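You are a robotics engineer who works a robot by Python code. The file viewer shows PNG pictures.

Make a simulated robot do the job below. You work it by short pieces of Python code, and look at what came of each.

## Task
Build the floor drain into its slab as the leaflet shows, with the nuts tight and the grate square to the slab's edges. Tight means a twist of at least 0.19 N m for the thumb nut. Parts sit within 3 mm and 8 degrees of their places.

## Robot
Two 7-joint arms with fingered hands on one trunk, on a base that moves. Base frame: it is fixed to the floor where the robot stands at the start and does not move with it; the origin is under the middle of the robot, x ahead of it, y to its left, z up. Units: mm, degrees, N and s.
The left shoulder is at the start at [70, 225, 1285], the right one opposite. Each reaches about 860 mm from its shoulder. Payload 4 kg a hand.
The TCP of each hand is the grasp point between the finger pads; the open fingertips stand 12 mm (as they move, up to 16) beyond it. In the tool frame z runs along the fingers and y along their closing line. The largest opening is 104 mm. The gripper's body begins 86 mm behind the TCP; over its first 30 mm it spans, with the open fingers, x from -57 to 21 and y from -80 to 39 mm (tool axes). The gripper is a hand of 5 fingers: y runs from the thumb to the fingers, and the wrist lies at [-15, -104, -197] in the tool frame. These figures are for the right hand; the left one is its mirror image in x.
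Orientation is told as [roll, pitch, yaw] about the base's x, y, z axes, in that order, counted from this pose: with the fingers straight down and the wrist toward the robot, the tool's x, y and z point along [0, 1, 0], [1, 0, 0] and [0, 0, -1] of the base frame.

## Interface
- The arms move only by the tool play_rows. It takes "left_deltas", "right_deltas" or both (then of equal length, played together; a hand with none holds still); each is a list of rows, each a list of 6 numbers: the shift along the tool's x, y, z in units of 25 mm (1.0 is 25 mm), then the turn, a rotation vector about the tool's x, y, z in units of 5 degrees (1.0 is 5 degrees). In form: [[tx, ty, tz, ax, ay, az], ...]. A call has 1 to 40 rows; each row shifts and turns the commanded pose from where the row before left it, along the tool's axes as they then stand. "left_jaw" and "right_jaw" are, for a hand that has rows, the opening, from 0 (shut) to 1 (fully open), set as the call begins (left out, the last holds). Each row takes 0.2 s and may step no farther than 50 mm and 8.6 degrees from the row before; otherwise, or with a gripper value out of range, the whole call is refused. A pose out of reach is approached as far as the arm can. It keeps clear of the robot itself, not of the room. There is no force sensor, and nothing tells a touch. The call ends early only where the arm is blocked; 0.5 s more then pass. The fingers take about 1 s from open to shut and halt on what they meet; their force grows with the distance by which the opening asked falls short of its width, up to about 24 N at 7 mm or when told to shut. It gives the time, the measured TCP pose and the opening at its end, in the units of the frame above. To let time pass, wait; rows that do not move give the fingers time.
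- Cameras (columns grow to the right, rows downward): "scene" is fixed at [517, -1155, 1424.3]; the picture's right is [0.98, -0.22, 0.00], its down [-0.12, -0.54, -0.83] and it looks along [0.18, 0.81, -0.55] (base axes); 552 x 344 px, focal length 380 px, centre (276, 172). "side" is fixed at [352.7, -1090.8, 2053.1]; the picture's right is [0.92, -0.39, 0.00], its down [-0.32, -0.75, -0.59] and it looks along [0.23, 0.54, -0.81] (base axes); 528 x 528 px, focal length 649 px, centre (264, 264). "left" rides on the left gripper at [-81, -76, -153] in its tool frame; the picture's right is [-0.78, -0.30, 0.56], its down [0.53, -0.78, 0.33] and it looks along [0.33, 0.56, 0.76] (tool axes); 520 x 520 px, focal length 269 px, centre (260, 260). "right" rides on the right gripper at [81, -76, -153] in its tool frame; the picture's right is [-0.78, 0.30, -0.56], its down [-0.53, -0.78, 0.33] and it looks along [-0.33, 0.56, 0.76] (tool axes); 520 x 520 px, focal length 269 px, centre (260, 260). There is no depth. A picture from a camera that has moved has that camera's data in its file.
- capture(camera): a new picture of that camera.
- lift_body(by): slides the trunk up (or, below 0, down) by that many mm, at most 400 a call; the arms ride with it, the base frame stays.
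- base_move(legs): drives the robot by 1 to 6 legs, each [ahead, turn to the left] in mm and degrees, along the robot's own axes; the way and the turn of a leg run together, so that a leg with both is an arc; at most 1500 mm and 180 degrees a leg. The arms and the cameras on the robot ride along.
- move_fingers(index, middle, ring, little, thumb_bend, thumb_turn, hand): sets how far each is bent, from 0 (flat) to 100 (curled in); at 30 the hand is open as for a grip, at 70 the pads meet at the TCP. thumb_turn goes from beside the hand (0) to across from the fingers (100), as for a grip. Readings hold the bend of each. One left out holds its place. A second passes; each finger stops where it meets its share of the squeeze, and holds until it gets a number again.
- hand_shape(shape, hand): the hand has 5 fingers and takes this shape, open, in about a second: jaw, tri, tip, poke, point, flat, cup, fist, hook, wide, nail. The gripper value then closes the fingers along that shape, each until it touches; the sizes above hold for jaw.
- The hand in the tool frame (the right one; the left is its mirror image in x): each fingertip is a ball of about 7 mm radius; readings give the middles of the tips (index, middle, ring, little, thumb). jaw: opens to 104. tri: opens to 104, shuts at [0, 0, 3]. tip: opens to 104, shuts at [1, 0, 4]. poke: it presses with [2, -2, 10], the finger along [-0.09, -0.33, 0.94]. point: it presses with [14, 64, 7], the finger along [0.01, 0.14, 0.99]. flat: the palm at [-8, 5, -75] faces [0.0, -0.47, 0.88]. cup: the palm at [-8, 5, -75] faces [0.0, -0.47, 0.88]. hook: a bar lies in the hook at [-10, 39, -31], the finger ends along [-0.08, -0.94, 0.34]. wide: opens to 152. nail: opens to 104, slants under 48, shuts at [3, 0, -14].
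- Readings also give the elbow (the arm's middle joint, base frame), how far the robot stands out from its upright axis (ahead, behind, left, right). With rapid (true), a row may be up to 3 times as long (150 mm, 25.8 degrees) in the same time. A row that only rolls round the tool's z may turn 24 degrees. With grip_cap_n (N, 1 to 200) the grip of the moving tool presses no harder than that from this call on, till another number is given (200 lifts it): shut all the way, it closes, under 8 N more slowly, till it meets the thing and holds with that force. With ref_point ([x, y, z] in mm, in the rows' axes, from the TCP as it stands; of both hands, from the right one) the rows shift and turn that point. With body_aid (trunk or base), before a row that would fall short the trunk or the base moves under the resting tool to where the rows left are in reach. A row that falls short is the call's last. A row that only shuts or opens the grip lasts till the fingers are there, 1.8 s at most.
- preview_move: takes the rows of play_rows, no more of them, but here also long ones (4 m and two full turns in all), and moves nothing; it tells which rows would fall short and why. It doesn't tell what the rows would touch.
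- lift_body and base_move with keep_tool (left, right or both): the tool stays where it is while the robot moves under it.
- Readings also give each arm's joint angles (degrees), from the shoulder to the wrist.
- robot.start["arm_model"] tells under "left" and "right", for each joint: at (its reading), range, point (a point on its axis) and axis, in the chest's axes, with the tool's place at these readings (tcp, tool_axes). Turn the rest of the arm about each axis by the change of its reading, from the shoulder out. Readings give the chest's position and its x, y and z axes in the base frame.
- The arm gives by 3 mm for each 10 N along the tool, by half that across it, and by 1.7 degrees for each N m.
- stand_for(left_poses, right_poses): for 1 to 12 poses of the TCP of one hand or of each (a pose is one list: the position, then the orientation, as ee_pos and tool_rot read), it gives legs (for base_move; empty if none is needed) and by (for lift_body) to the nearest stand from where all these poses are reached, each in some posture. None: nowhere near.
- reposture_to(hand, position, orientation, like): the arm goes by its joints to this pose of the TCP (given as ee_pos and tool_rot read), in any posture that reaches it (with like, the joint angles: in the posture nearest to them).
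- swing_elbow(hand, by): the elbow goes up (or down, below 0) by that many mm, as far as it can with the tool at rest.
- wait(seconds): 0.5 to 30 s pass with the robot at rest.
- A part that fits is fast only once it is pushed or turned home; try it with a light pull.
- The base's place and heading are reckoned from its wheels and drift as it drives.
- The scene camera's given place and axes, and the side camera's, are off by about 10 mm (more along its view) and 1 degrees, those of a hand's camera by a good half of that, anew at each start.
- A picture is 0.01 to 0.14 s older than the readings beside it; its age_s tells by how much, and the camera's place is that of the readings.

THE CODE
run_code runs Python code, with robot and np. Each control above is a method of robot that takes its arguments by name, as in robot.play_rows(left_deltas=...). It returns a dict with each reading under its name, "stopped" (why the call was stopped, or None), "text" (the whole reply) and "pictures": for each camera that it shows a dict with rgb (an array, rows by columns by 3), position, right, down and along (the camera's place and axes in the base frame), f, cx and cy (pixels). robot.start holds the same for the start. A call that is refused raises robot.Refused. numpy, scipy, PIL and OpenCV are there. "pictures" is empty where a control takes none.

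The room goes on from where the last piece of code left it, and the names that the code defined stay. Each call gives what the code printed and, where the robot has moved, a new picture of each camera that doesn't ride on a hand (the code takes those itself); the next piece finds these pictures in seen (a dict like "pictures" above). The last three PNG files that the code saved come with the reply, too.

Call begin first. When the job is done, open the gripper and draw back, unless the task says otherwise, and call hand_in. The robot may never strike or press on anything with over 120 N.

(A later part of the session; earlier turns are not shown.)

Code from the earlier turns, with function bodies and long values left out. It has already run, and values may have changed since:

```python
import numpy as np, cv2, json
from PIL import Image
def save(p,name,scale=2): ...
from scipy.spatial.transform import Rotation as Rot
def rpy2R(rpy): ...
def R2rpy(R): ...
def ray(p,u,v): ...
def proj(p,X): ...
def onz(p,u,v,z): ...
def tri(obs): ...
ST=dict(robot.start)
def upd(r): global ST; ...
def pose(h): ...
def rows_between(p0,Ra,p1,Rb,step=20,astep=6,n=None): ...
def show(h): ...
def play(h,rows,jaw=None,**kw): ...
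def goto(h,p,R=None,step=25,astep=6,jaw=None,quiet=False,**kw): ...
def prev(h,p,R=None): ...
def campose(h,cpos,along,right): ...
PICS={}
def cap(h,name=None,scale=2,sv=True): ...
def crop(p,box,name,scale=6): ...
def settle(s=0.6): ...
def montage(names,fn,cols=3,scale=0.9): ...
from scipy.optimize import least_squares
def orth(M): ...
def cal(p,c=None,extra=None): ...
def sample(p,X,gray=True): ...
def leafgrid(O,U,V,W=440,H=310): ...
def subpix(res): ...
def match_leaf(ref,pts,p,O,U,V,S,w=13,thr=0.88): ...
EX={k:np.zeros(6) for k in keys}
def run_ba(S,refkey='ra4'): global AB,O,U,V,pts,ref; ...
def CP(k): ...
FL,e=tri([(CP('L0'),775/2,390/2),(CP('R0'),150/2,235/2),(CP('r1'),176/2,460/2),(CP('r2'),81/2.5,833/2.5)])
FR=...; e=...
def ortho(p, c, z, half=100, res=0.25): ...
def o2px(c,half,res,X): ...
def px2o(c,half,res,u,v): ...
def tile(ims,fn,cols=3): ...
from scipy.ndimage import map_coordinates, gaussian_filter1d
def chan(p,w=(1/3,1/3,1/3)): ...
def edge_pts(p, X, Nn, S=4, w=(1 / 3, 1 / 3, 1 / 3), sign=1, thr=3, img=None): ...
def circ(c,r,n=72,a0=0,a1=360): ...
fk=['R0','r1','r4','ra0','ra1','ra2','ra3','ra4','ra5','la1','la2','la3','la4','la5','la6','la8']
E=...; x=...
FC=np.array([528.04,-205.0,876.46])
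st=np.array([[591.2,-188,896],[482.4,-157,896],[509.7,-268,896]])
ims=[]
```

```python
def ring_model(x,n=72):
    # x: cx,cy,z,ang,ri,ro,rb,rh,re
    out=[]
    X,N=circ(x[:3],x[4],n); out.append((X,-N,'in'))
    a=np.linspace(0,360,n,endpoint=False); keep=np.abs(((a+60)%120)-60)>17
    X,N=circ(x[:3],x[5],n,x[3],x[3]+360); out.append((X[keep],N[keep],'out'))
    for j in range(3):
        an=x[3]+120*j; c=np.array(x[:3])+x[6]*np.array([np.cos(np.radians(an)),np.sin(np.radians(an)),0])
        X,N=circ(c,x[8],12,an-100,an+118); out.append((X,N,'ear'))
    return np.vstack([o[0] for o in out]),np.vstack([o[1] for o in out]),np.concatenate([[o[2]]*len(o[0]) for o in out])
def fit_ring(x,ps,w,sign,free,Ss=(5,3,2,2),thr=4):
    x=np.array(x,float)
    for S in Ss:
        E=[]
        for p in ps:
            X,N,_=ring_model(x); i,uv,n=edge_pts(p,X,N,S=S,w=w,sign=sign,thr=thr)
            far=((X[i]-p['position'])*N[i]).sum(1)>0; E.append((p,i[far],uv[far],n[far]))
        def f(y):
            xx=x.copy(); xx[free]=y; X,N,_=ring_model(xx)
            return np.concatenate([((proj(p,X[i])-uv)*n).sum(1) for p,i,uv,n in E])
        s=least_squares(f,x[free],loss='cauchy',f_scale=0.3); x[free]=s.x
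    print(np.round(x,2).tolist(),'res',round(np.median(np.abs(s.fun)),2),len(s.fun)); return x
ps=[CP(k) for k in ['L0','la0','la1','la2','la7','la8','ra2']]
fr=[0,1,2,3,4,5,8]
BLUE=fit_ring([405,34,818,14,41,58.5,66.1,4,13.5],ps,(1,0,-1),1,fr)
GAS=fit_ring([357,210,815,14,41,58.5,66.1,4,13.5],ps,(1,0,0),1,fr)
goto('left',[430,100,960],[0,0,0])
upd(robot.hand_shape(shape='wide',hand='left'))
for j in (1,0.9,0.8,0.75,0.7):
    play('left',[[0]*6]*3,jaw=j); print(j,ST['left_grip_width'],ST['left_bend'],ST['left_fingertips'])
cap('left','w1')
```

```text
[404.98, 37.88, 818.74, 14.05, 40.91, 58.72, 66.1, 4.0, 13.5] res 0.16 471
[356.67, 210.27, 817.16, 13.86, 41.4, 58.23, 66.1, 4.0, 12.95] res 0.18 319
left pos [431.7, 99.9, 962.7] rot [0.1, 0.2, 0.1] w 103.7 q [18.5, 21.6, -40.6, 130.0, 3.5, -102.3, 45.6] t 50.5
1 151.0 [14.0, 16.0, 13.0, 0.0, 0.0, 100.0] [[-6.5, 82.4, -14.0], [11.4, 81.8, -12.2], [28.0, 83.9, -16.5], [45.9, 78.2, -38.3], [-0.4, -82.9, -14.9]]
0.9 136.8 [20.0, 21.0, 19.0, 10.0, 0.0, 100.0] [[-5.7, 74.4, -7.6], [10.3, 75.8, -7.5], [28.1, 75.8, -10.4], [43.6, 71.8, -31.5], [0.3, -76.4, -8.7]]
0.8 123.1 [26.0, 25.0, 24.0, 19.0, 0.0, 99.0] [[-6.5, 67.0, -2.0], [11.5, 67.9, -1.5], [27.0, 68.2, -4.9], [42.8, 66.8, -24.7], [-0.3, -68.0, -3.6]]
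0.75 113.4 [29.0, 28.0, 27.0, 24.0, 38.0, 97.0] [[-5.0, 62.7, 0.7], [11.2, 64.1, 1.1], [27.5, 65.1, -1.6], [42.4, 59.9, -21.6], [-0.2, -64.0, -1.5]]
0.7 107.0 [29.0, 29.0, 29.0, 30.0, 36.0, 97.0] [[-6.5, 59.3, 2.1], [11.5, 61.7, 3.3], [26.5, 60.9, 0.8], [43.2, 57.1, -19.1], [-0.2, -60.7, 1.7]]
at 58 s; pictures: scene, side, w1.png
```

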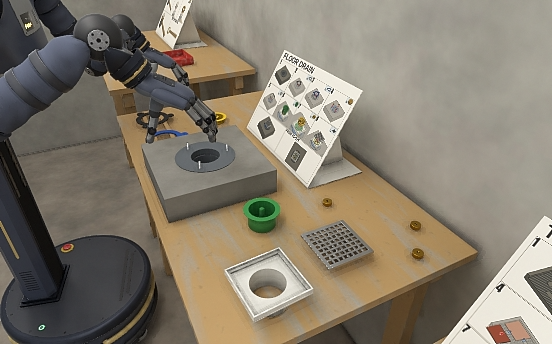

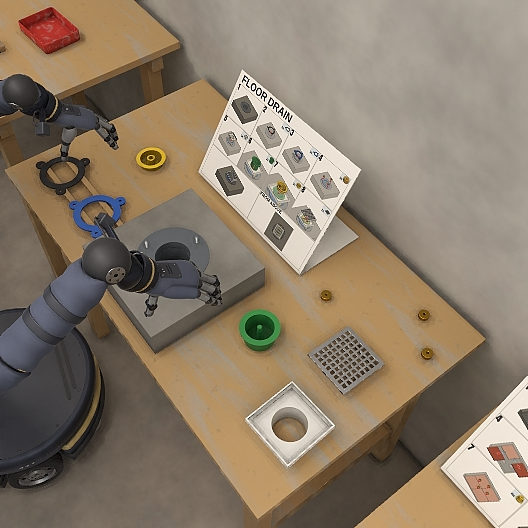

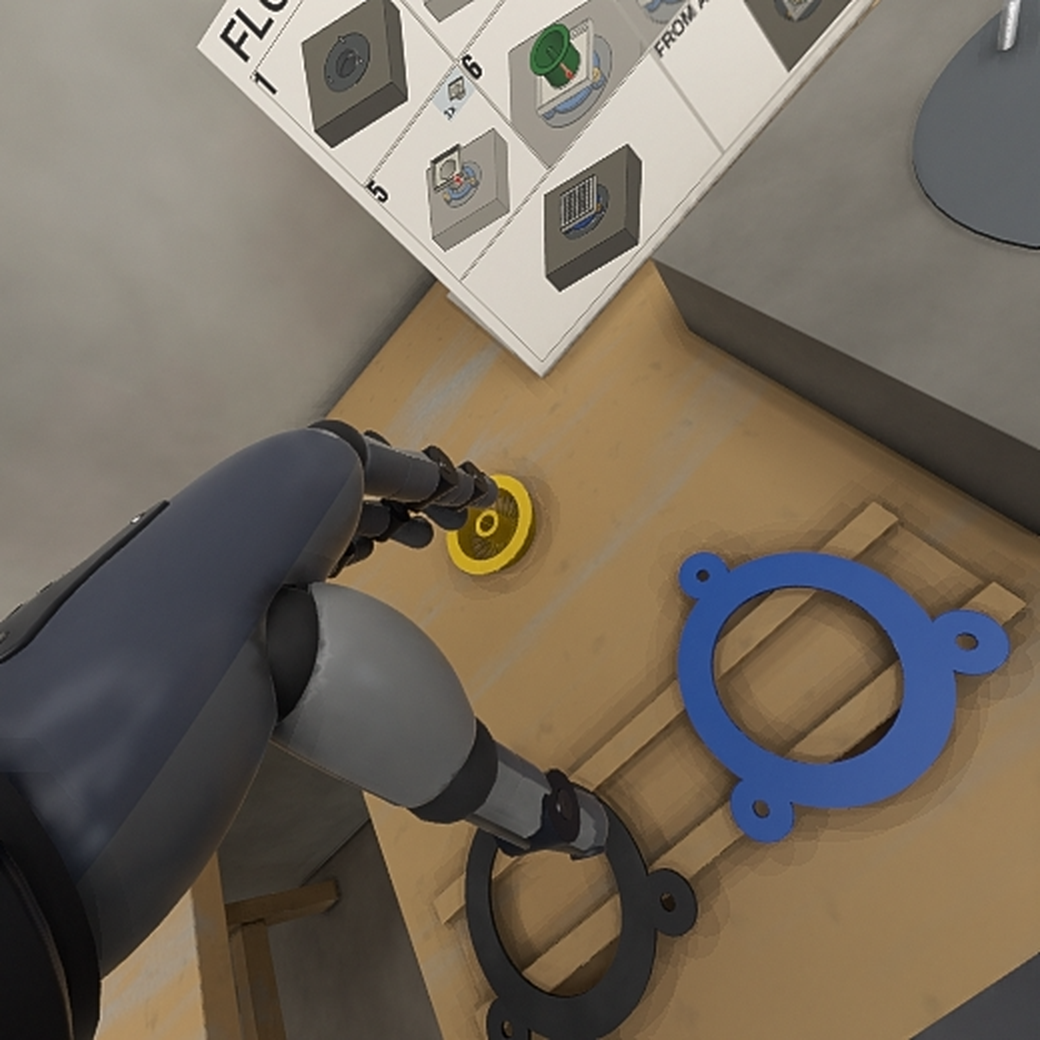

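```python
def sweep(ka,kb,c,half,zs):
    out=[]
    for z in zs:
        a=cv2.cvtColor(ortho(CP(ka),c,z,half,0.7),cv2.COLOR_RGB2GRAY).astype(float); b=cv2.cvtColor(ortho(CP(kb),c,z,half,0.7),cv2.COLOR_RGB2GRAY).astype(float)
        a=cv2.GaussianBlur(a,(0,0),1.5)-cv2.GaussianBlur(a,(0,0),10); b=cv2.GaussianBlur(b,(0,0),1.5)-cv2.GaussianBlur(b,(0,0),10)
        out.append((a*b).sum()/np.sqrt((a*a).sum()*(b*b).sum()))
    i=int(np.argmax(out)); return zs[i],round(out[i],2)
zs=np.arange(790,815,0.5)
print(sweep('la1','la7',(570,70),40,zs),sweep('la1','la2',(570,70),40,zs),sweep('w1','la7',(570,70),40,zs))
print('slab bottom',tri([(CP('L0'),790/2,436/2),(CP('w1'),689/2,329/2)]))
print('slat corner',tri([(CP('L0'),996/2,631/2),(CP('w1'),876/2,502/2),(CP('la2'),(1311-936)/.9,279/.9),(CP('la7'),(837-468)/.9,(1304-936)/.9)]))
AM=robot.start['arm_model']
def fk_(h,q):
    m=AM[h]; R=np.eye(3); t=np.zeros(3); pts=[]
    for i in range(7):
        pt=np.array(m['point'][i]); ax=np.array(m['axis'][i]); ax=ax/np.linalg.norm(ax)
        pts.append(R@pt+t)
        Ri=Rot.from_rotvec(ax*np.radians(q[i]-m['at'][i])).as_matrix()
        t=R@(pt-Ri@pt)+t; R=R@Ri
    return R@np.array(m['tcp'])+t,R@np.array(m['tool_axes']).T,pts
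def chest():
    return np.array(ST['chest position']),np.array(ST['chest axes']).T
def ik(h,P,R,q0,ch=None):
    c,Cx=chest() if ch is None else ch
    Pl=Cx.T@(np.array(P)-c); Rl=Cx.T@R; lo,hi=np.array(AM[h]['range']).T
    def f(q):
        p,r,_=fk_(h,q); return np.concatenate([p-Pl,np.degrees(Rot.from_matrix(r@Rl.T).as_rotvec())*3,0.3*((q-(lo+hi)/2)/((hi-lo)/2))**3])
    s=least_squares(f,np.clip(q0,lo+1,hi-1),bounds=(lo,hi),max_nfev=40)
    return s.x,np.linalg.norm(s.fun[:6]),fk_(h,s.x)[2][3]+c
p,r,_=fk_('left',ST['left_joint angles']); print(p+chest()[0],R2rpy(r),ST['left_ee_pos'])
for nm,Pp,y in (('gas',GAS[:3],44),('gas',GAS[:3],-20),('blue',BLUE[:3],44),('blue',BLUE[:3],-20),('slab',FC,44),('slab',FC,-20),('slab',FC,-76)):
    for dz in (0,80):
        print(nm,y,dz,*ik('left',Pp+[0,0,dz],rpy2R([0,0,y]),ST['left_joint angles']))
```

```text
(np.float64(800.0), np.float64(0.77)) (np.float64(800.0), np.float64(0.68)) (np.float64(800.5), np.float64(0.7))
slab bottom (array([641.3, -23.4, 797. ]), [0.2, 0.22])
slat corner (array([460.3, -35.6, 813.2]), [0.3, 0.67, 0.85, 0.43])
[431.9 100.5 963.4] [0.1 0.3 0.1] [430.8, 101.1, 962.9]
gas 44 0 [ -2.2  31.9 -44.1 121.8 -16.5 -98.5  90.7] 0.003954868069203226 [ 73.6 387.6 998.6]
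gas 44 80 [  -6.6   20.8  -30.7  133.8  -23.2 -107.9   69.9] 0.005530862694943348 [ 51.7 332.7 974.4]
gas -20 0 [ -1.3  57.7 -46.2 124.1   8.8 -48.8  47.1] 0.002216182199315592 [  80.1  496.3 1097.5]
gas -20 80 [ -4.1  60.1 -33.5 136.5  19.5 -60.   41.4] 0.0006830491631822063 [  74.6  505.8 1111.7]
blue 44 0 [   3.6   -3.   -45.2   99.5  -37.4 -101.    80.9] 0.006072315790455138 [104.9 193.4 959.2]
blue 44 80 [   3.    -9.9  -41.4  109.9  -45.3 -108.6   66.8] 0.0017248516274649662 [102.2 155.3 964.9]
blue -20 0 [ 11.1  24.2 -53.9 112.8   0.2 -69.7  40.4] 0.0012761830209351806 [141.4 345.5 986.9]
blue -20 80 [ 15.4  23.1 -50.9 123.8   5.2 -84.1  38.1] 0.002566349480776522 [165.  340.5 991.5]
slab 44 0 [ 59.9 -23.  -90.   49.1  28.5 -89.8 119.3] 35.89456749375143 [ 326.4   77.8 1138.3]
slab 44 80 [ 70.4 -23.  -90.   54.7  38.8 -97.6 119.9] 29.23679631753119 [ 349.1   77.8 1187.4]
slab -20 0 [ 54.7 -12.2 -82.6  62.3  20.8 -66.   61.3] 0.0009469842790066597 [ 331.7  136.  1104.8]
slab -20 80 [ 56.  -12.2 -72.2  71.3  19.8 -78.   55. ] 0.006306242692513658 [ 337.8  137.  1113.3]
slab -76 0 [ 56.1  -9.3 -73.3  52.2  64.4 -50.6 -23.4] 0.0033488050969746794 [ 341.3  152.9 1111.4]
slab -76 80 [ 61.1  -7.1 -69.4  62.3  63.  -59.8 -16.1] 0.004014702879151538 [ 358.3  166.1 1135.4]
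at 58 s; pictures: none, as the robot has not moved
```

```python
MNT={}
for h in('left','right'):
    ps=[p for k,p in PICS.items() if p['cam']==h and 'P' in p]
    t=np.array([p['R'].T@(p['position']-p['P']) for p in ps]); M=orth(sum(p['R'].T@np.stack([p['right'],p['down'],p['along']],1) for p in ps))
    print(h,t.mean(0),t.std(0)); print(np.array2string(M.T,precision=4))
    MNT[h]=[t.mean(0),M]
Sx=np.diag([-1,1,1.]); Sc=np.diag([-1,1,1.])
t=(Sx@MNT['left'][0]+MNT['right'][0])/2; M=orth(Sx@MNT['left'][1]@Sc+MNT['right'][1]); print(t); print(np.array2string(M.T,precision=4))
MNT={'right':[t,M],'left':[Sx@t,Sx@M@Sc]}
def tcp_of(p):
    t,M=MNT[p['cam']]; R=orth(np.stack([p['right'],p['down'],p['along']],1))@M.T
    return p['position']-R@t,R
def tp(h,name=None,**kw):
    p=cap(h,name,**kw); return tcp_of(p)
def moveby(h,p0,Ra,P,R,step=25,astep=6,jaw=None,**kw):
    return play(h,rows_between(p0,Ra,P,R,step,astep),jaw,**kw)
def asR(R):
    R=np.array(R,float); return rpy2R(R) if R.shape==(3,) else R
def perr(p,r,P,R): return np.array(P)-p,np.degrees(Rot.from_matrix(R@r.T).as_rotvec())
def fine(h,P,R,tol=0.4,atol=0.2,n=3,step=25,v=True,**kw):
    R=asR(R)
    p,r=tp(h)
    for i in range(n):
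        res=moveby(h,p,r,P,R,step,**kw); 
        if res.get('stopped'): break
        settle(0.5); p,r=tp(h); e,a=perr(p,r,P,R)
        if v: print('err',np.round(e,2).tolist(),np.round(a,2).tolist())
        if np.linalg.norm(e)<tol and np.linalg.norm(a)<atol: break
    return p,r
Rg=rpy2R([0,0,45])
Pg=np.array([GAS[0],GAS[1],812.5])-Rg@np.array([5.5,0,0])
play('left',[[0]*6],jaw=0.92)
goto('left',Pg+[0,0,130],Rg)
fine('left',Pg+[0,0,45],Rg); show('left')
cap('left','g1')
```

```text
left [ -81.5  -76.9 -154.2] [0.7 0.7 0.8]
[[-0.7761 -0.2961  0.5567]
 [ 0.535  -0.7765  0.3329]
 [ 0.3337  0.5562  0.7611]]
right [  80.8  -75.2 -153.1] [0.7 0.9 1. ]
[[-0.7752  0.2969 -0.5576]
 [-0.5357 -0.7767  0.3313]
 [-0.3347  0.5555  0.7611]]
[  81.2  -76.1 -153.6]
[[-0.7757  0.2965 -0.5572]
 [-0.5354 -0.7766  0.3321]
 [-0.3342  0.5559  0.7611]]
left pos [361.7, 206.7, 940.4] rot [-0.2, -0.3, 45.3] w 139.5 q [-3.3, 14.0, -27.7, 138.3, -28.0, -115.2, 60.2] t 60.6
err [-0.94, 3.06, -0.06] [0.21, -0.05, 0.22]
err [1.49, -0.45, -1.38] [0.21, -0.11, 0.19]
err [0.06, 0.38, 0.02] [-0.31, 0.02, -0.29]
left pos [362.4, 208.0, 857.1] rot [0.3, -0.3, 45.3] w 139.5 q [-12.2, 12.7, -25.4, 127.1, -29.9, -97.8, 65.9] t 64.4
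at 64 s; pictures: scene, side, g1.png
```

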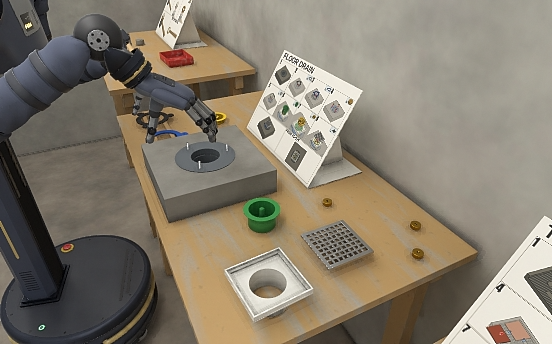

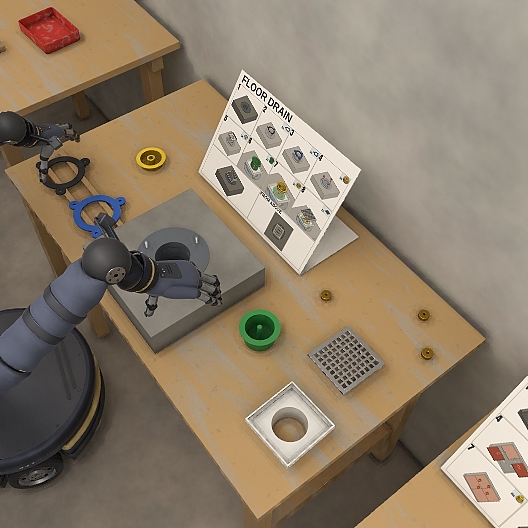

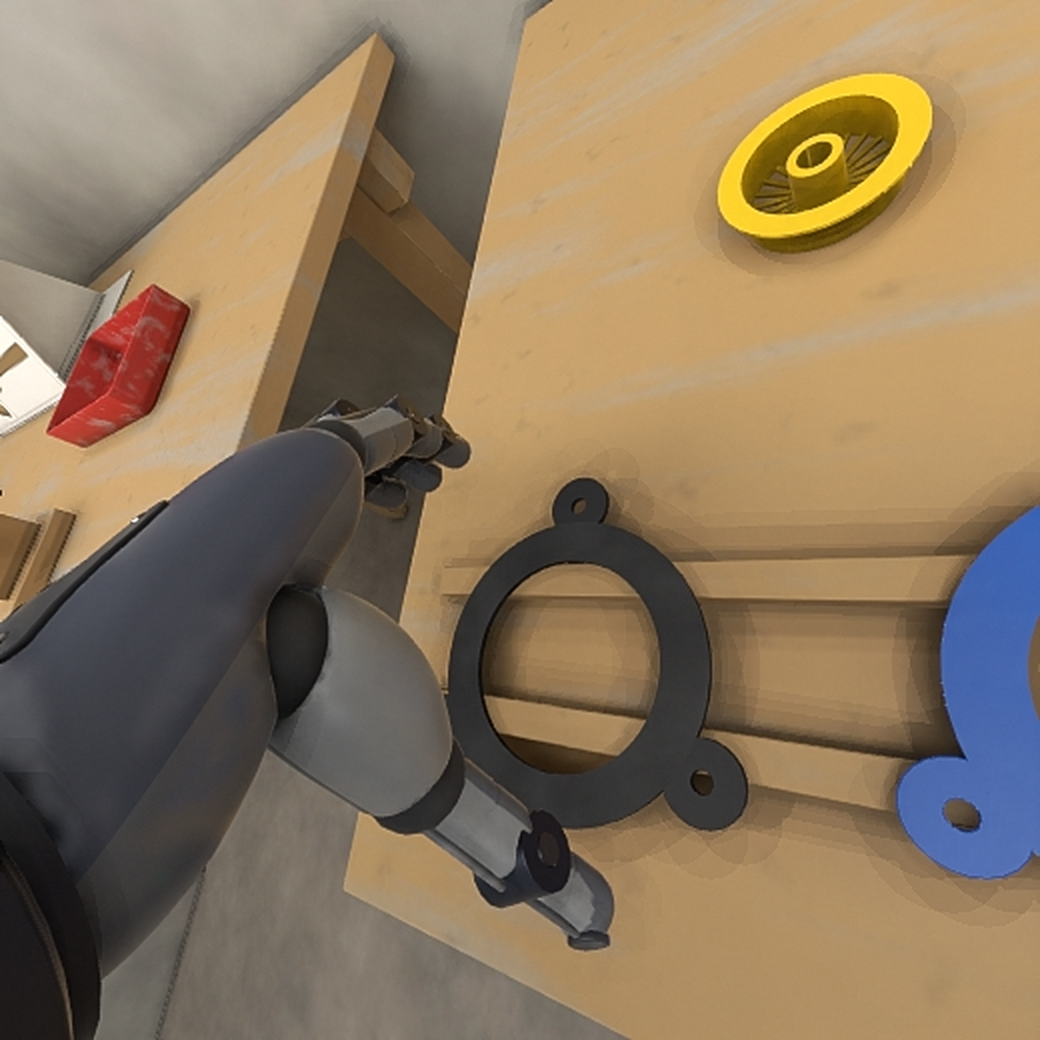

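```python
def overlay(p,curves,fn,box=(0,0,520,520),scale=2,tips=True):
    im=Image.fromarray(p['rgb']).crop(box); im=np.array(im.resize((int(im.width*scale),int(im.height*scale)),Image.BICUBIC))
    def px(X): return (proj(p,X)-box[:2])*scale-0.5
    for X,col in curves:
        for u,v in px(np.atleast_2d(X)):
            if abs(u)<5000 and abs(v)<5000: cv2.circle(im,(int(round(u)),int(round(v))),1,col,-1)
    if tips and 'tips' in p:
        P_,R_=tcp_of(p['raw']) if 'raw' in p else (p['P'],p['R'])
        for t in p['tips']:
            X=P_+R_@t; d=X-p['position']; d/=np.linalg.norm(d); a=np.cross(d,[0,0,1.]); a/=np.linalg.norm(a); b=np.cross(d,a)
            an=np.linspace(0,2*np.pi,24)[:,None]
            for u,v in px(X+7*(np.cos(an)*a+np.sin(an)*b)): cv2.circle(im,(int(round(u)),int(round(v))),1,(0,255,0),-1)
    if fn: Image.fromarray(im).save(fn)
    return im
def CP(k):
    q=cal(PICS[k],extra=EX.get(k)); q['raw']=PICS[k]; return q
g=fit_ring(GAS,[CP('g1')],(1,0,0),1,[0,1,2,3],Ss=(3,2,2))
overlay(CP('g1'),[(ring_model(GAS)[0],(255,0,0))],'o.png',(170,180,400,500),4)
```

```text
[355.3, 209.83, 817.81, 13.49, 41.4, 58.23, 66.1, 4.0, 12.95] res 0.15 63
at 64 s; pictures: o.png
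```

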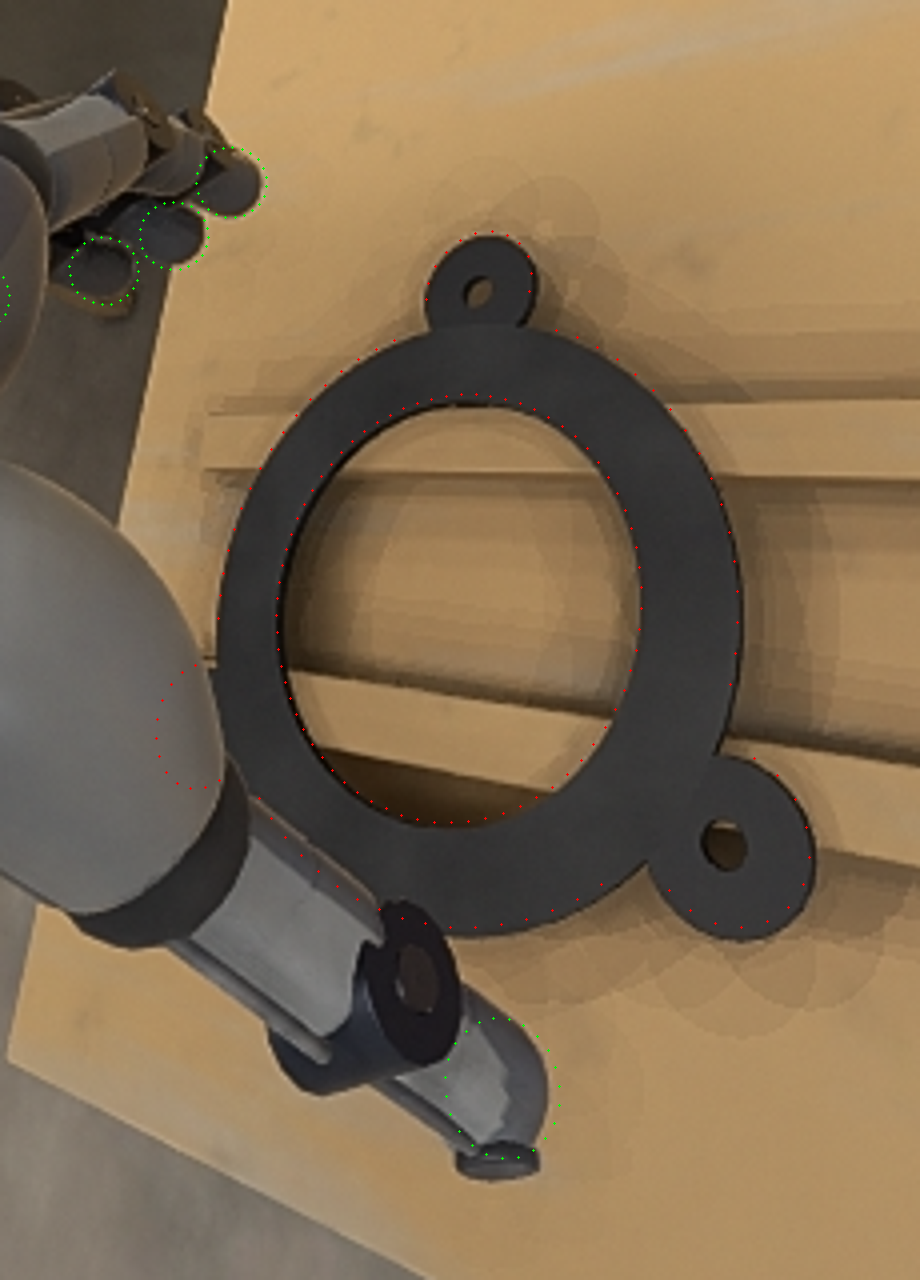

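```python
Pg=np.array([355.8,210.0,812.8])-Rg@np.array([5.5,0,0])
play('left',[[0]*6]*2,jaw=0.86)
fine('left',Pg,Rg,n=2,step=10,tol=0.8,atol=0.4)
cap('left','g2')
play('left',[[0]*6]*8,jaw=0.0,grip_cap_n=12)
show('left'); print(ST['left_fingertips'],ST['left_bend'])
cap('left','g3')
```

```text
err [0.45, -1.68, 0.84] [0.11, -0.2, 0.24]
err [-0.73, 0.14, -1.13] [-0.34, -0.02, -0.28]
left pos [363.2, 206.1, 814.8] rot [-0.1, -0.1, 45.1] w 98.3 q [-14.4, 12.7, -25.3, 120.5, -30.3, -90.0, 70.1] t 71.2
[[-5.6, 60.8, 2.4], [11.3, 61.4, 2.5], [27.3, 64.5, -1.3], [41.5, 53.4, -16.9], [-0.4, -63.1, -0.2]] [27.0, 29.0, 27.0, 35.0, 35.0, 97.0]
at 71 s; pictures: scene, side, g2.png, g3.png
```

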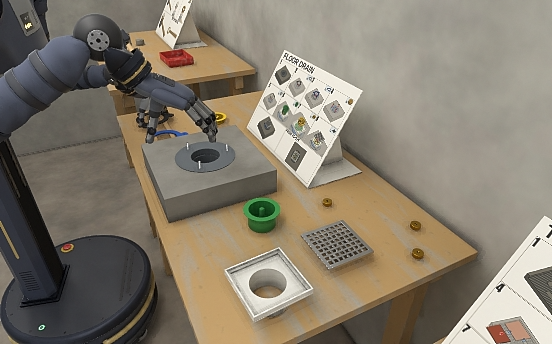

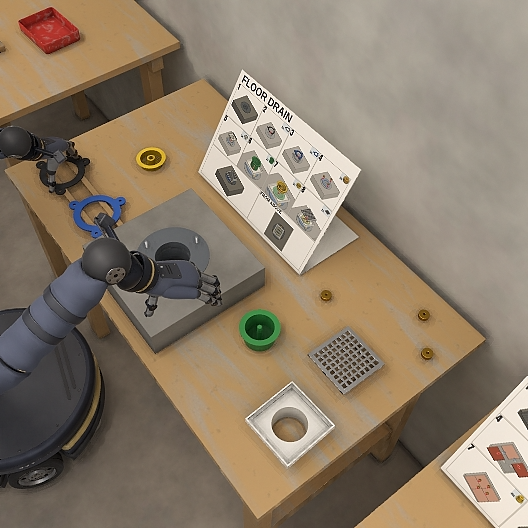

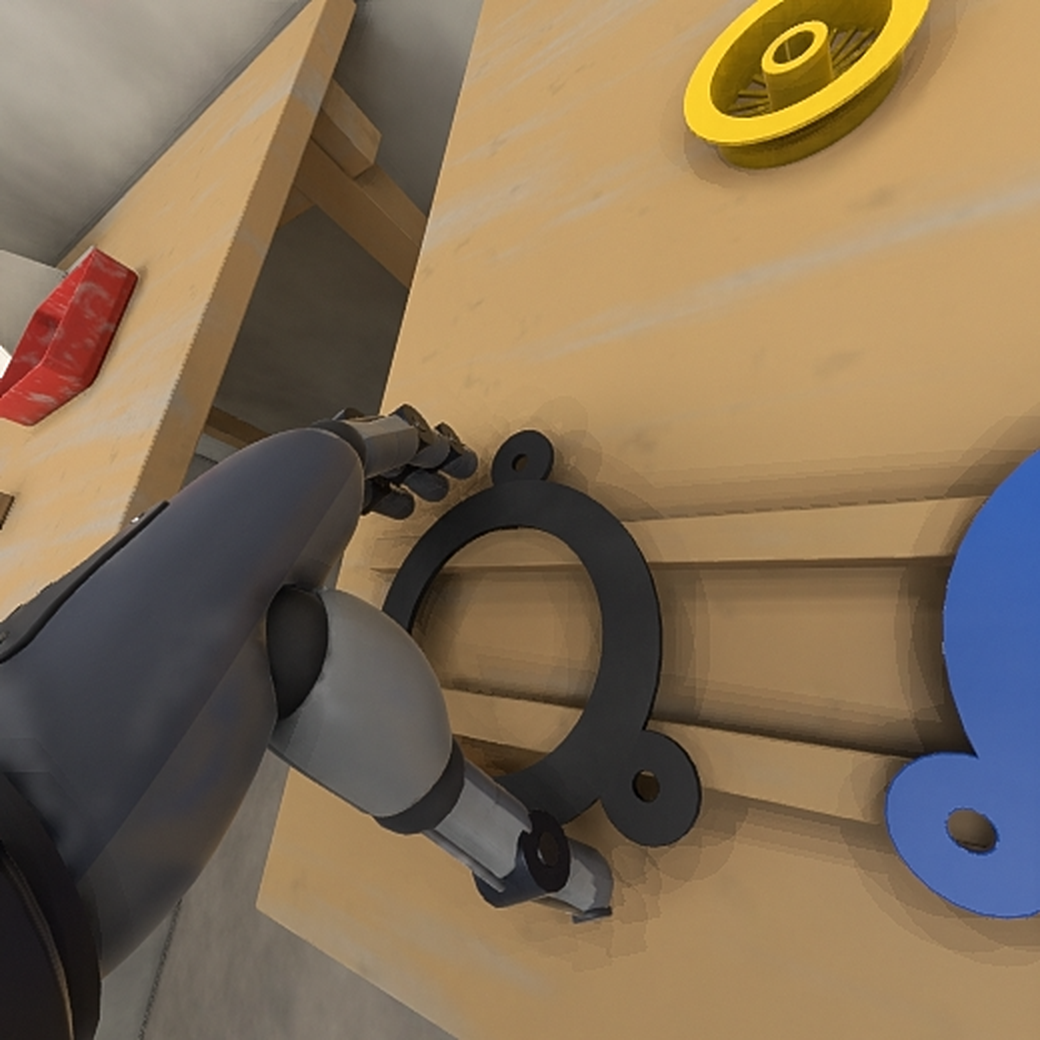

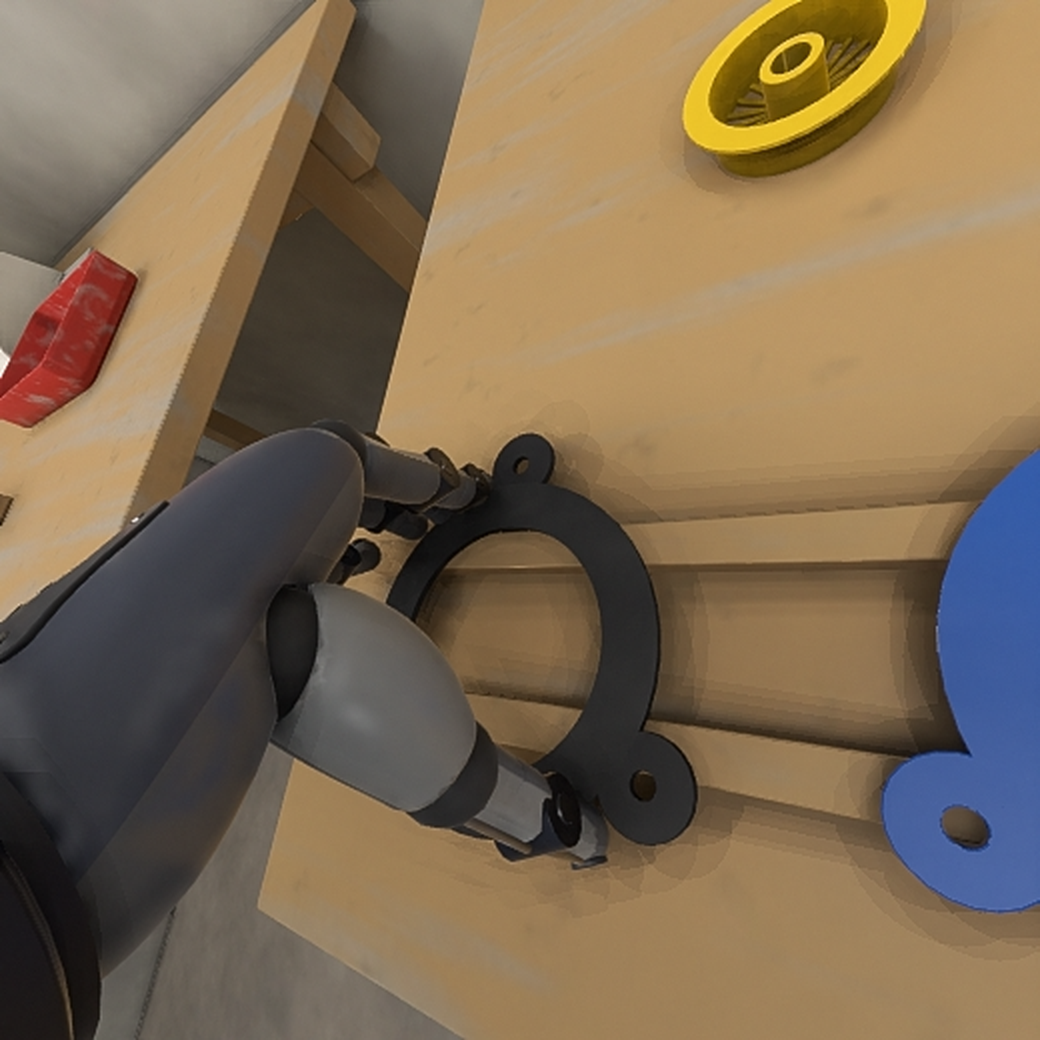

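```python
def up(h,dz,step=8,**kw):
    p,r=pose(h); return moveby(h,p,r,p+[0,0,dz],r,step,**kw)
up('left',30,5); settle(); show('left'); print(ST['left_fingertips'],ST['left_bend'])
cap('left','g4')
```

```text
left pos [361.2, 206.1, 842.9] rot [0.0, -0.2, 45.3] w 98.7 q [-13.2, 13.0, -25.7, 125.0, -30.0, -95.1, 67.7] t 73.5
[[-7.0, 59.9, 2.2], [11.3, 61.4, 2.5], [27.5, 61.7, -2.3], [41.5, 53.4, -16.9], [0.0, -60.8, 1.2]] [29.0, 29.0, 28.0, 35.0, 35.0, 97.0]
at 73 s; pictures: scene, side, g4.png
```

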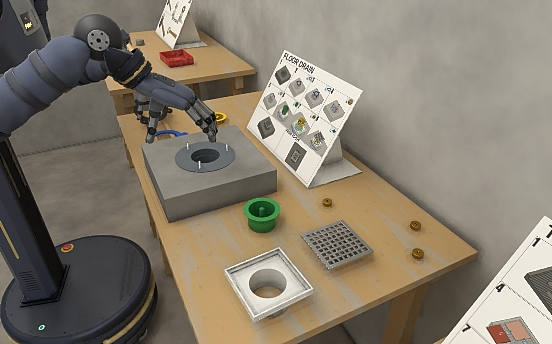

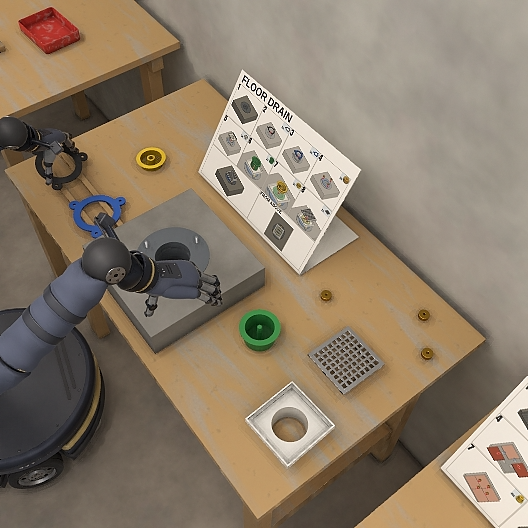

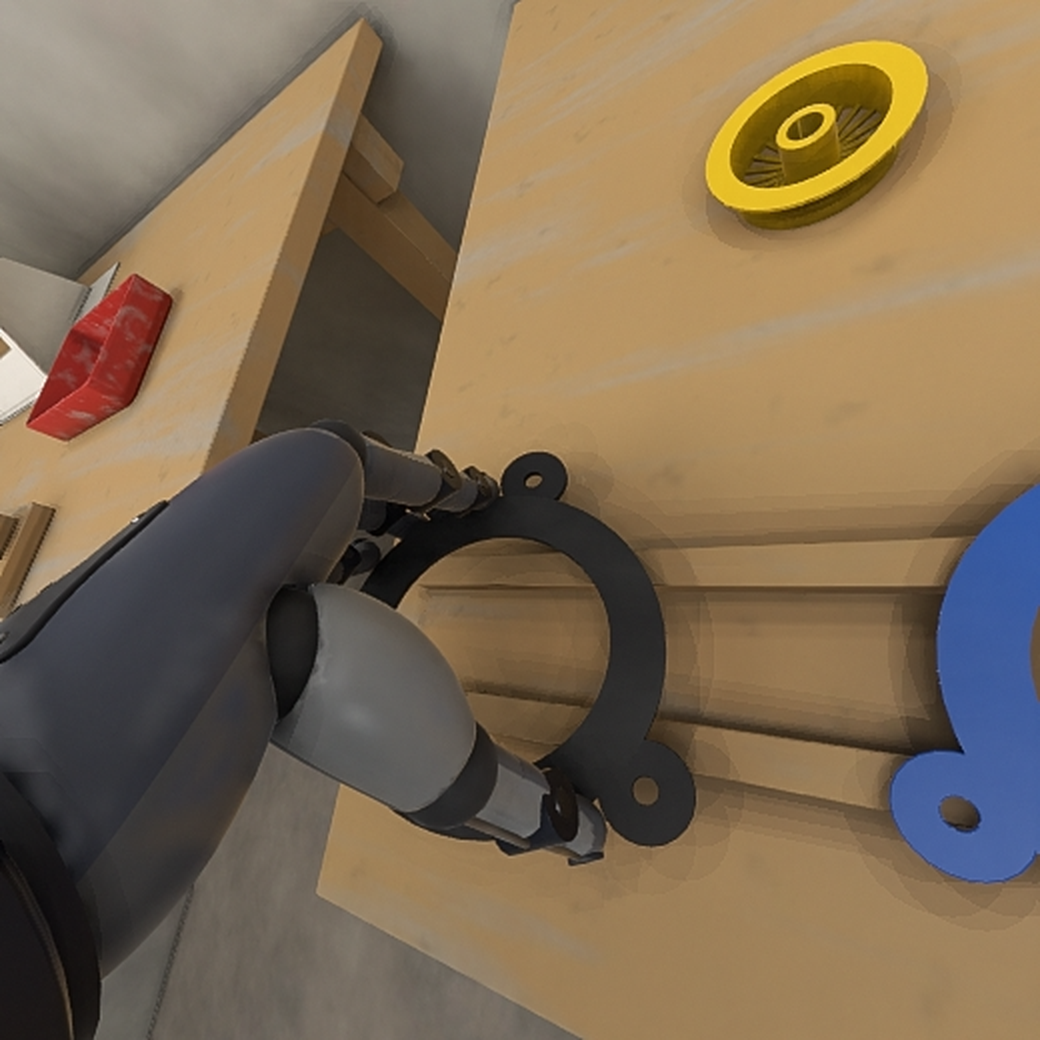

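```python
def T_of(x): return np.array(x[:3]),Rot.from_rotvec(np.radians(x[3:6])).as_matrix()
def handmask(p):
    return None
def fit6(p,Xm,Nm,t,R,w,sign,Ss=(8,5,3,2,2),thr=6,vis='far',valid=None,axis=None,prior=None,verbose=True):
    t=np.array(t,float); R=R.copy()
    for S in Ss:
        X=t+Xm@R.T; N=Nm@R.T; pp=dict(p,axis=R[:,2])
        i,uv,n=edge_pts(pp,X,N,S=S,w=w,sign=sign,thr=thr)
        k=np.ones(len(i),bool)
        if vis=='far': k&=((X[i]-p['position'])*N[i]).sum(1)>0
        if valid is not None: k&=valid(uv)
        i,uv,n=i[k],uv[k],n[k]
        def f(y):
            dt,dR=T_of(y); r=((proj(p,t+dt+Xm[i]@(dR@R).T)-uv)*n).sum(1)
            return np.concatenate([r,y*(np.array([.01]*6) if prior is None else prior)])
        s=least_squares(f,np.zeros(6),loss='cauchy',f_scale=0.3 if S<4 else 1.0); dt,dR=T_of(s.x); t=t+dt; R=dR@R
    if verbose: print('fit res',round(np.median(np.abs(s.fun[:-6])),2),len(i))
    return t,R
def ring_pts(x,th,n=120,rh=4.0):
    # local frame, z=0 top. top edges valid where facing away; bottom edges valid where facing the camera
    x=np.array(x,float); x[:4]=0; X,N,_=ring_model(x,n)
    for j in range(3):
        c=x[6]*np.array([np.cos(np.radians(120*j)),np.sin(np.radians(120*j)),0]); Xh,Nh=circ(c,rh,12); X=np.vstack([X,Xh]); N=np.vstack([N,-Nh])
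    return X,N
def sil(p,Xm,Nm,th,t,R):
    far=((t+Xm@R.T-p['position'])*(Nm@R.T)).sum(1)>0
    X=Xm.copy(); X[~far,2]-=th; return X
def Rz(a): return Rot.from_euler('z',a,degrees=True).as_matrix()
def inpoly(poly):
    poly=np.array(poly,np.float32)
    return lambda uv: np.array([cv2.pointPolygonTest(poly,(float(u),float(v)),False)>0 for u,v in uv],bool)
p=CP('g4'); P_,R_=tcp_of(PICS['g4'])
Xm,Nm=ring_pts(GAS,4)
# PnP start from hand-picked points
def ptfit(p,Xl,uv,t,R):
    def f(y):
        dt,dR=T_of(y); return np.concatenate([(proj(p,t+dt+Xl@(dR@R).T)-uv).ravel(),y*0.02])
    s=least_squares(f,np.zeros(6)); dt,dR=T_of(s.x); return t+dt,dR@R
e=lambda a,r=66.1: [r*np.cos(np.radians(a)),r*np.sin(np.radians(a)),0]
t0=np.array([355.8,210,817.2+29]); R0_=Rot.from_rotvec(np.radians(-12)*R_[:,1]).as_matrix()@Rz(14)
for sg in(1,-1):
    R0_=Rot.from_rotvec(np.radians(sg*12)*R_[:,1]).as_matrix()@Rz(14)
    t,R=ptfit(p,np.array([e(0),e(240)]),np.array([[534,480],[645,790]])/2,t0,R0_)
    val=inpoly(np.array([[400,590],[440,525],[500,510],[500,440],[720,440],[720,860],[615,860],[600,790],[560,755],[480,700],[440,620]])/2)
    t,R=fit6(p,sil(p,Xm,Nm,4,t,R),Nm,t,R,(1,0,0),1,vis=None,valid=val)
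    print(t,Rot.from_matrix(R).as_euler('xyz',degrees=True),'in tool',R_.T@(t-P_),np.round(R_.T@R[:,2],3).tolist())
    overlay(p,[(t+sil(p,Xm,Nm,4,t,R)@R.T,(255,0,0))],'o%d.png'%sg,(160,200,380,450),4)
```

```text
fit res 0.15 145
[355.3 211.9 848.7] [17.  10.5 13.8] in tool [ 8.3  0.6 -5. ] [-0.338, 0.0, -0.941]
fit res 0.18 142
[355.3 211.9 848.8] [16.9 10.5 13.8] in tool [ 8.2  0.5 -5.1] [-0.336, 0.002, -0.942]
at 73 s; pictures: o1.png, o-1.png
```

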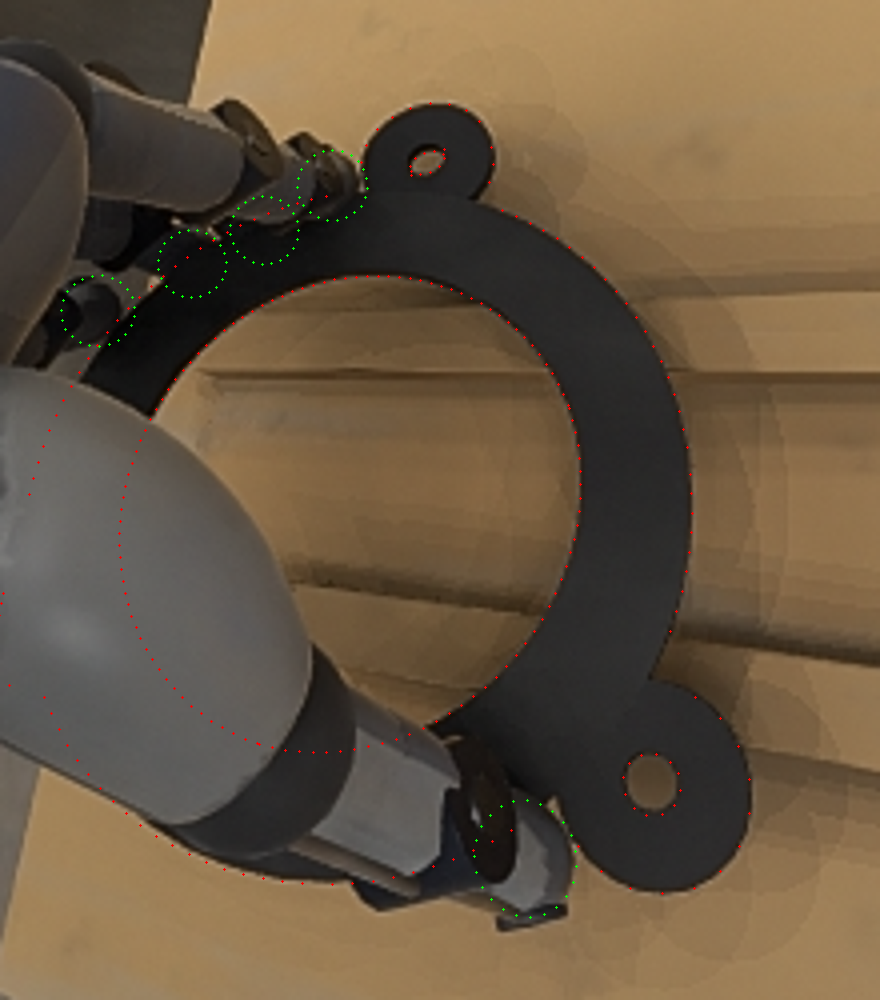

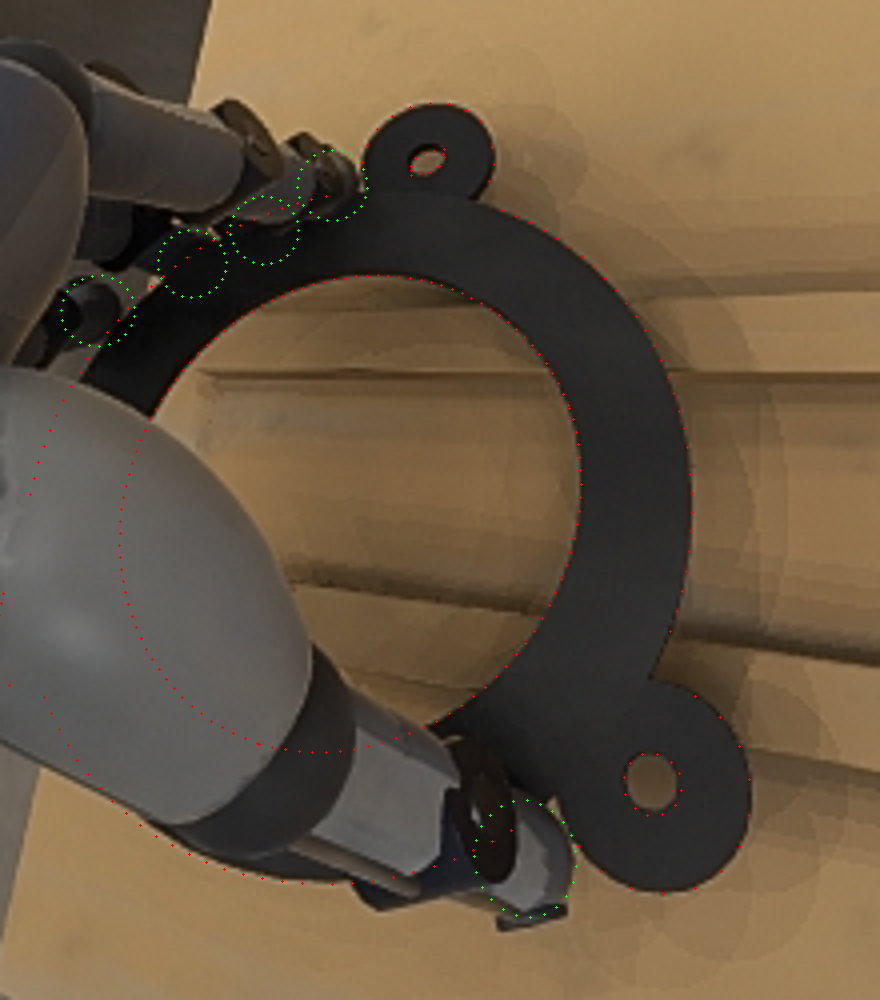

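```python
GR={'t':R_.T@(t-P_),'R':R_.T@R}
def hand_for(tw,Rw,G=None):
    G=GR if G is None else G
    Rh=Rw@G['R'].T; return np.array(tw)-Rh@G['t'],Rh
val_g=val
def regrip_fit(name,h,Xm,Nm,th,w,sign,val,Ss=(4,3,2,2),box=(160,200,380,450),fn='o.png',scale=4):
    cap(h,name,sv=False); p=CP(name); P_,R_=tcp_of(PICS[name]); t=P_+R_@GR['t']; R=R_@GR['R']
    t,R=fit6(p,sil(p,Xm,Nm,th,t,R),Nm,t,R,w,sign,vis=None,valid=val,Ss=Ss)
    tn,Rn=R_.T@(t-P_),R_.T@R
    print('world',t,Rot.from_matrix(R).as_euler('xyz',degrees=True),'in-hand change',np.round(tn-GR['t'],2).tolist(),np.round(np.degrees(Rot.from_matrix(Rn@GR['R'].T).as_rotvec()),2).tolist())
    GR['t'],GR['R']=tn,Rn
    if fn: overlay(p,[(t+sil(p,Xm,Nm,th,t,R)@R.T,(255,0,0))],fn,box,scale,tips=False)
    return t,R
for tw,a in (([356,210,860],14),([420,120,940],-26),([480,-50,950],-66),([528,-205,930],-106),([528,-205,892],-106)):
    Ph,Rh=hand_for(tw,Rz(a)); print(Ph,R2rpy(Rh),*ik('left',Ph,Rh,ST['left_joint angles']))
Ph,Rh=hand_for([356,210,855],Rz(10)); goto('left',Ph,Rh,step=6,astep=2.5); settle()
regrip_fit('g5','left',Xm,Nm,4,(1,0,0),1,val_g); print(ST['left_fingertips'])
```

```text
[362.5 203.2 858. ] [-19.7  -0.1  47. ] [-23.1  19.9 -21.5 131.6 -24.  -76.8  83.6] 0.0003711115382579441 [-35.7 331.1 990.9]
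[420.6 110.6 938. ] [-19.7  -0.1   7. ] [ -2.2  18.6 -21.4 132.6   8.4 -82.   44.9] 0.007344988161344274 [ 76.  323.5 970.3]
[474.4 -57.6 948. ] [-19.7  -0.1 -33. ] [ 27.9  10.8 -41.  104.3  34.6 -75.8  23. ] 0.010316462137733044 [ 235.6  274.5 1004.4]
[ 518.8 -207.2  928. ] [-19.7  -0.1 -73. ] [ 58.4 -12.8 -59.8  42.8  76.7 -63.9 -27.4] 0.006209195248772116 [ 345.5  135.1 1127.9]
[ 518.8 -207.2  890. ] [-19.7  -0.1 -73. ] [ 60.3 -13.9 -71.1  34.9  89.7 -56.9 -33.6] 0.0020607933298901083 [ 347.   127.9 1135.1]
left pos [362.4, 202.5, 854.1] rot [-19.8, -0.3, 42.9] w 67.0 q [-25.2, 19.0, -18.5, 131.5, -21.3, -71.9, 78.1] t 75.5
fit res 0.15 17
world [352.1 210.2 863.8] [ 0.4  8.9 12.5] in-hand change [0.11, -1.44, -8.19] [6.27, 5.08, -4.9]
[[-6.5, 55.0, 4.3], [11.4, 20.1, 3.6], [27.9, 36.4, -0.1], [43.0, 42.4, -12.7], [-0.5, -30.9, 2.5]]
at 76 s; pictures: scene, side, o.png
```

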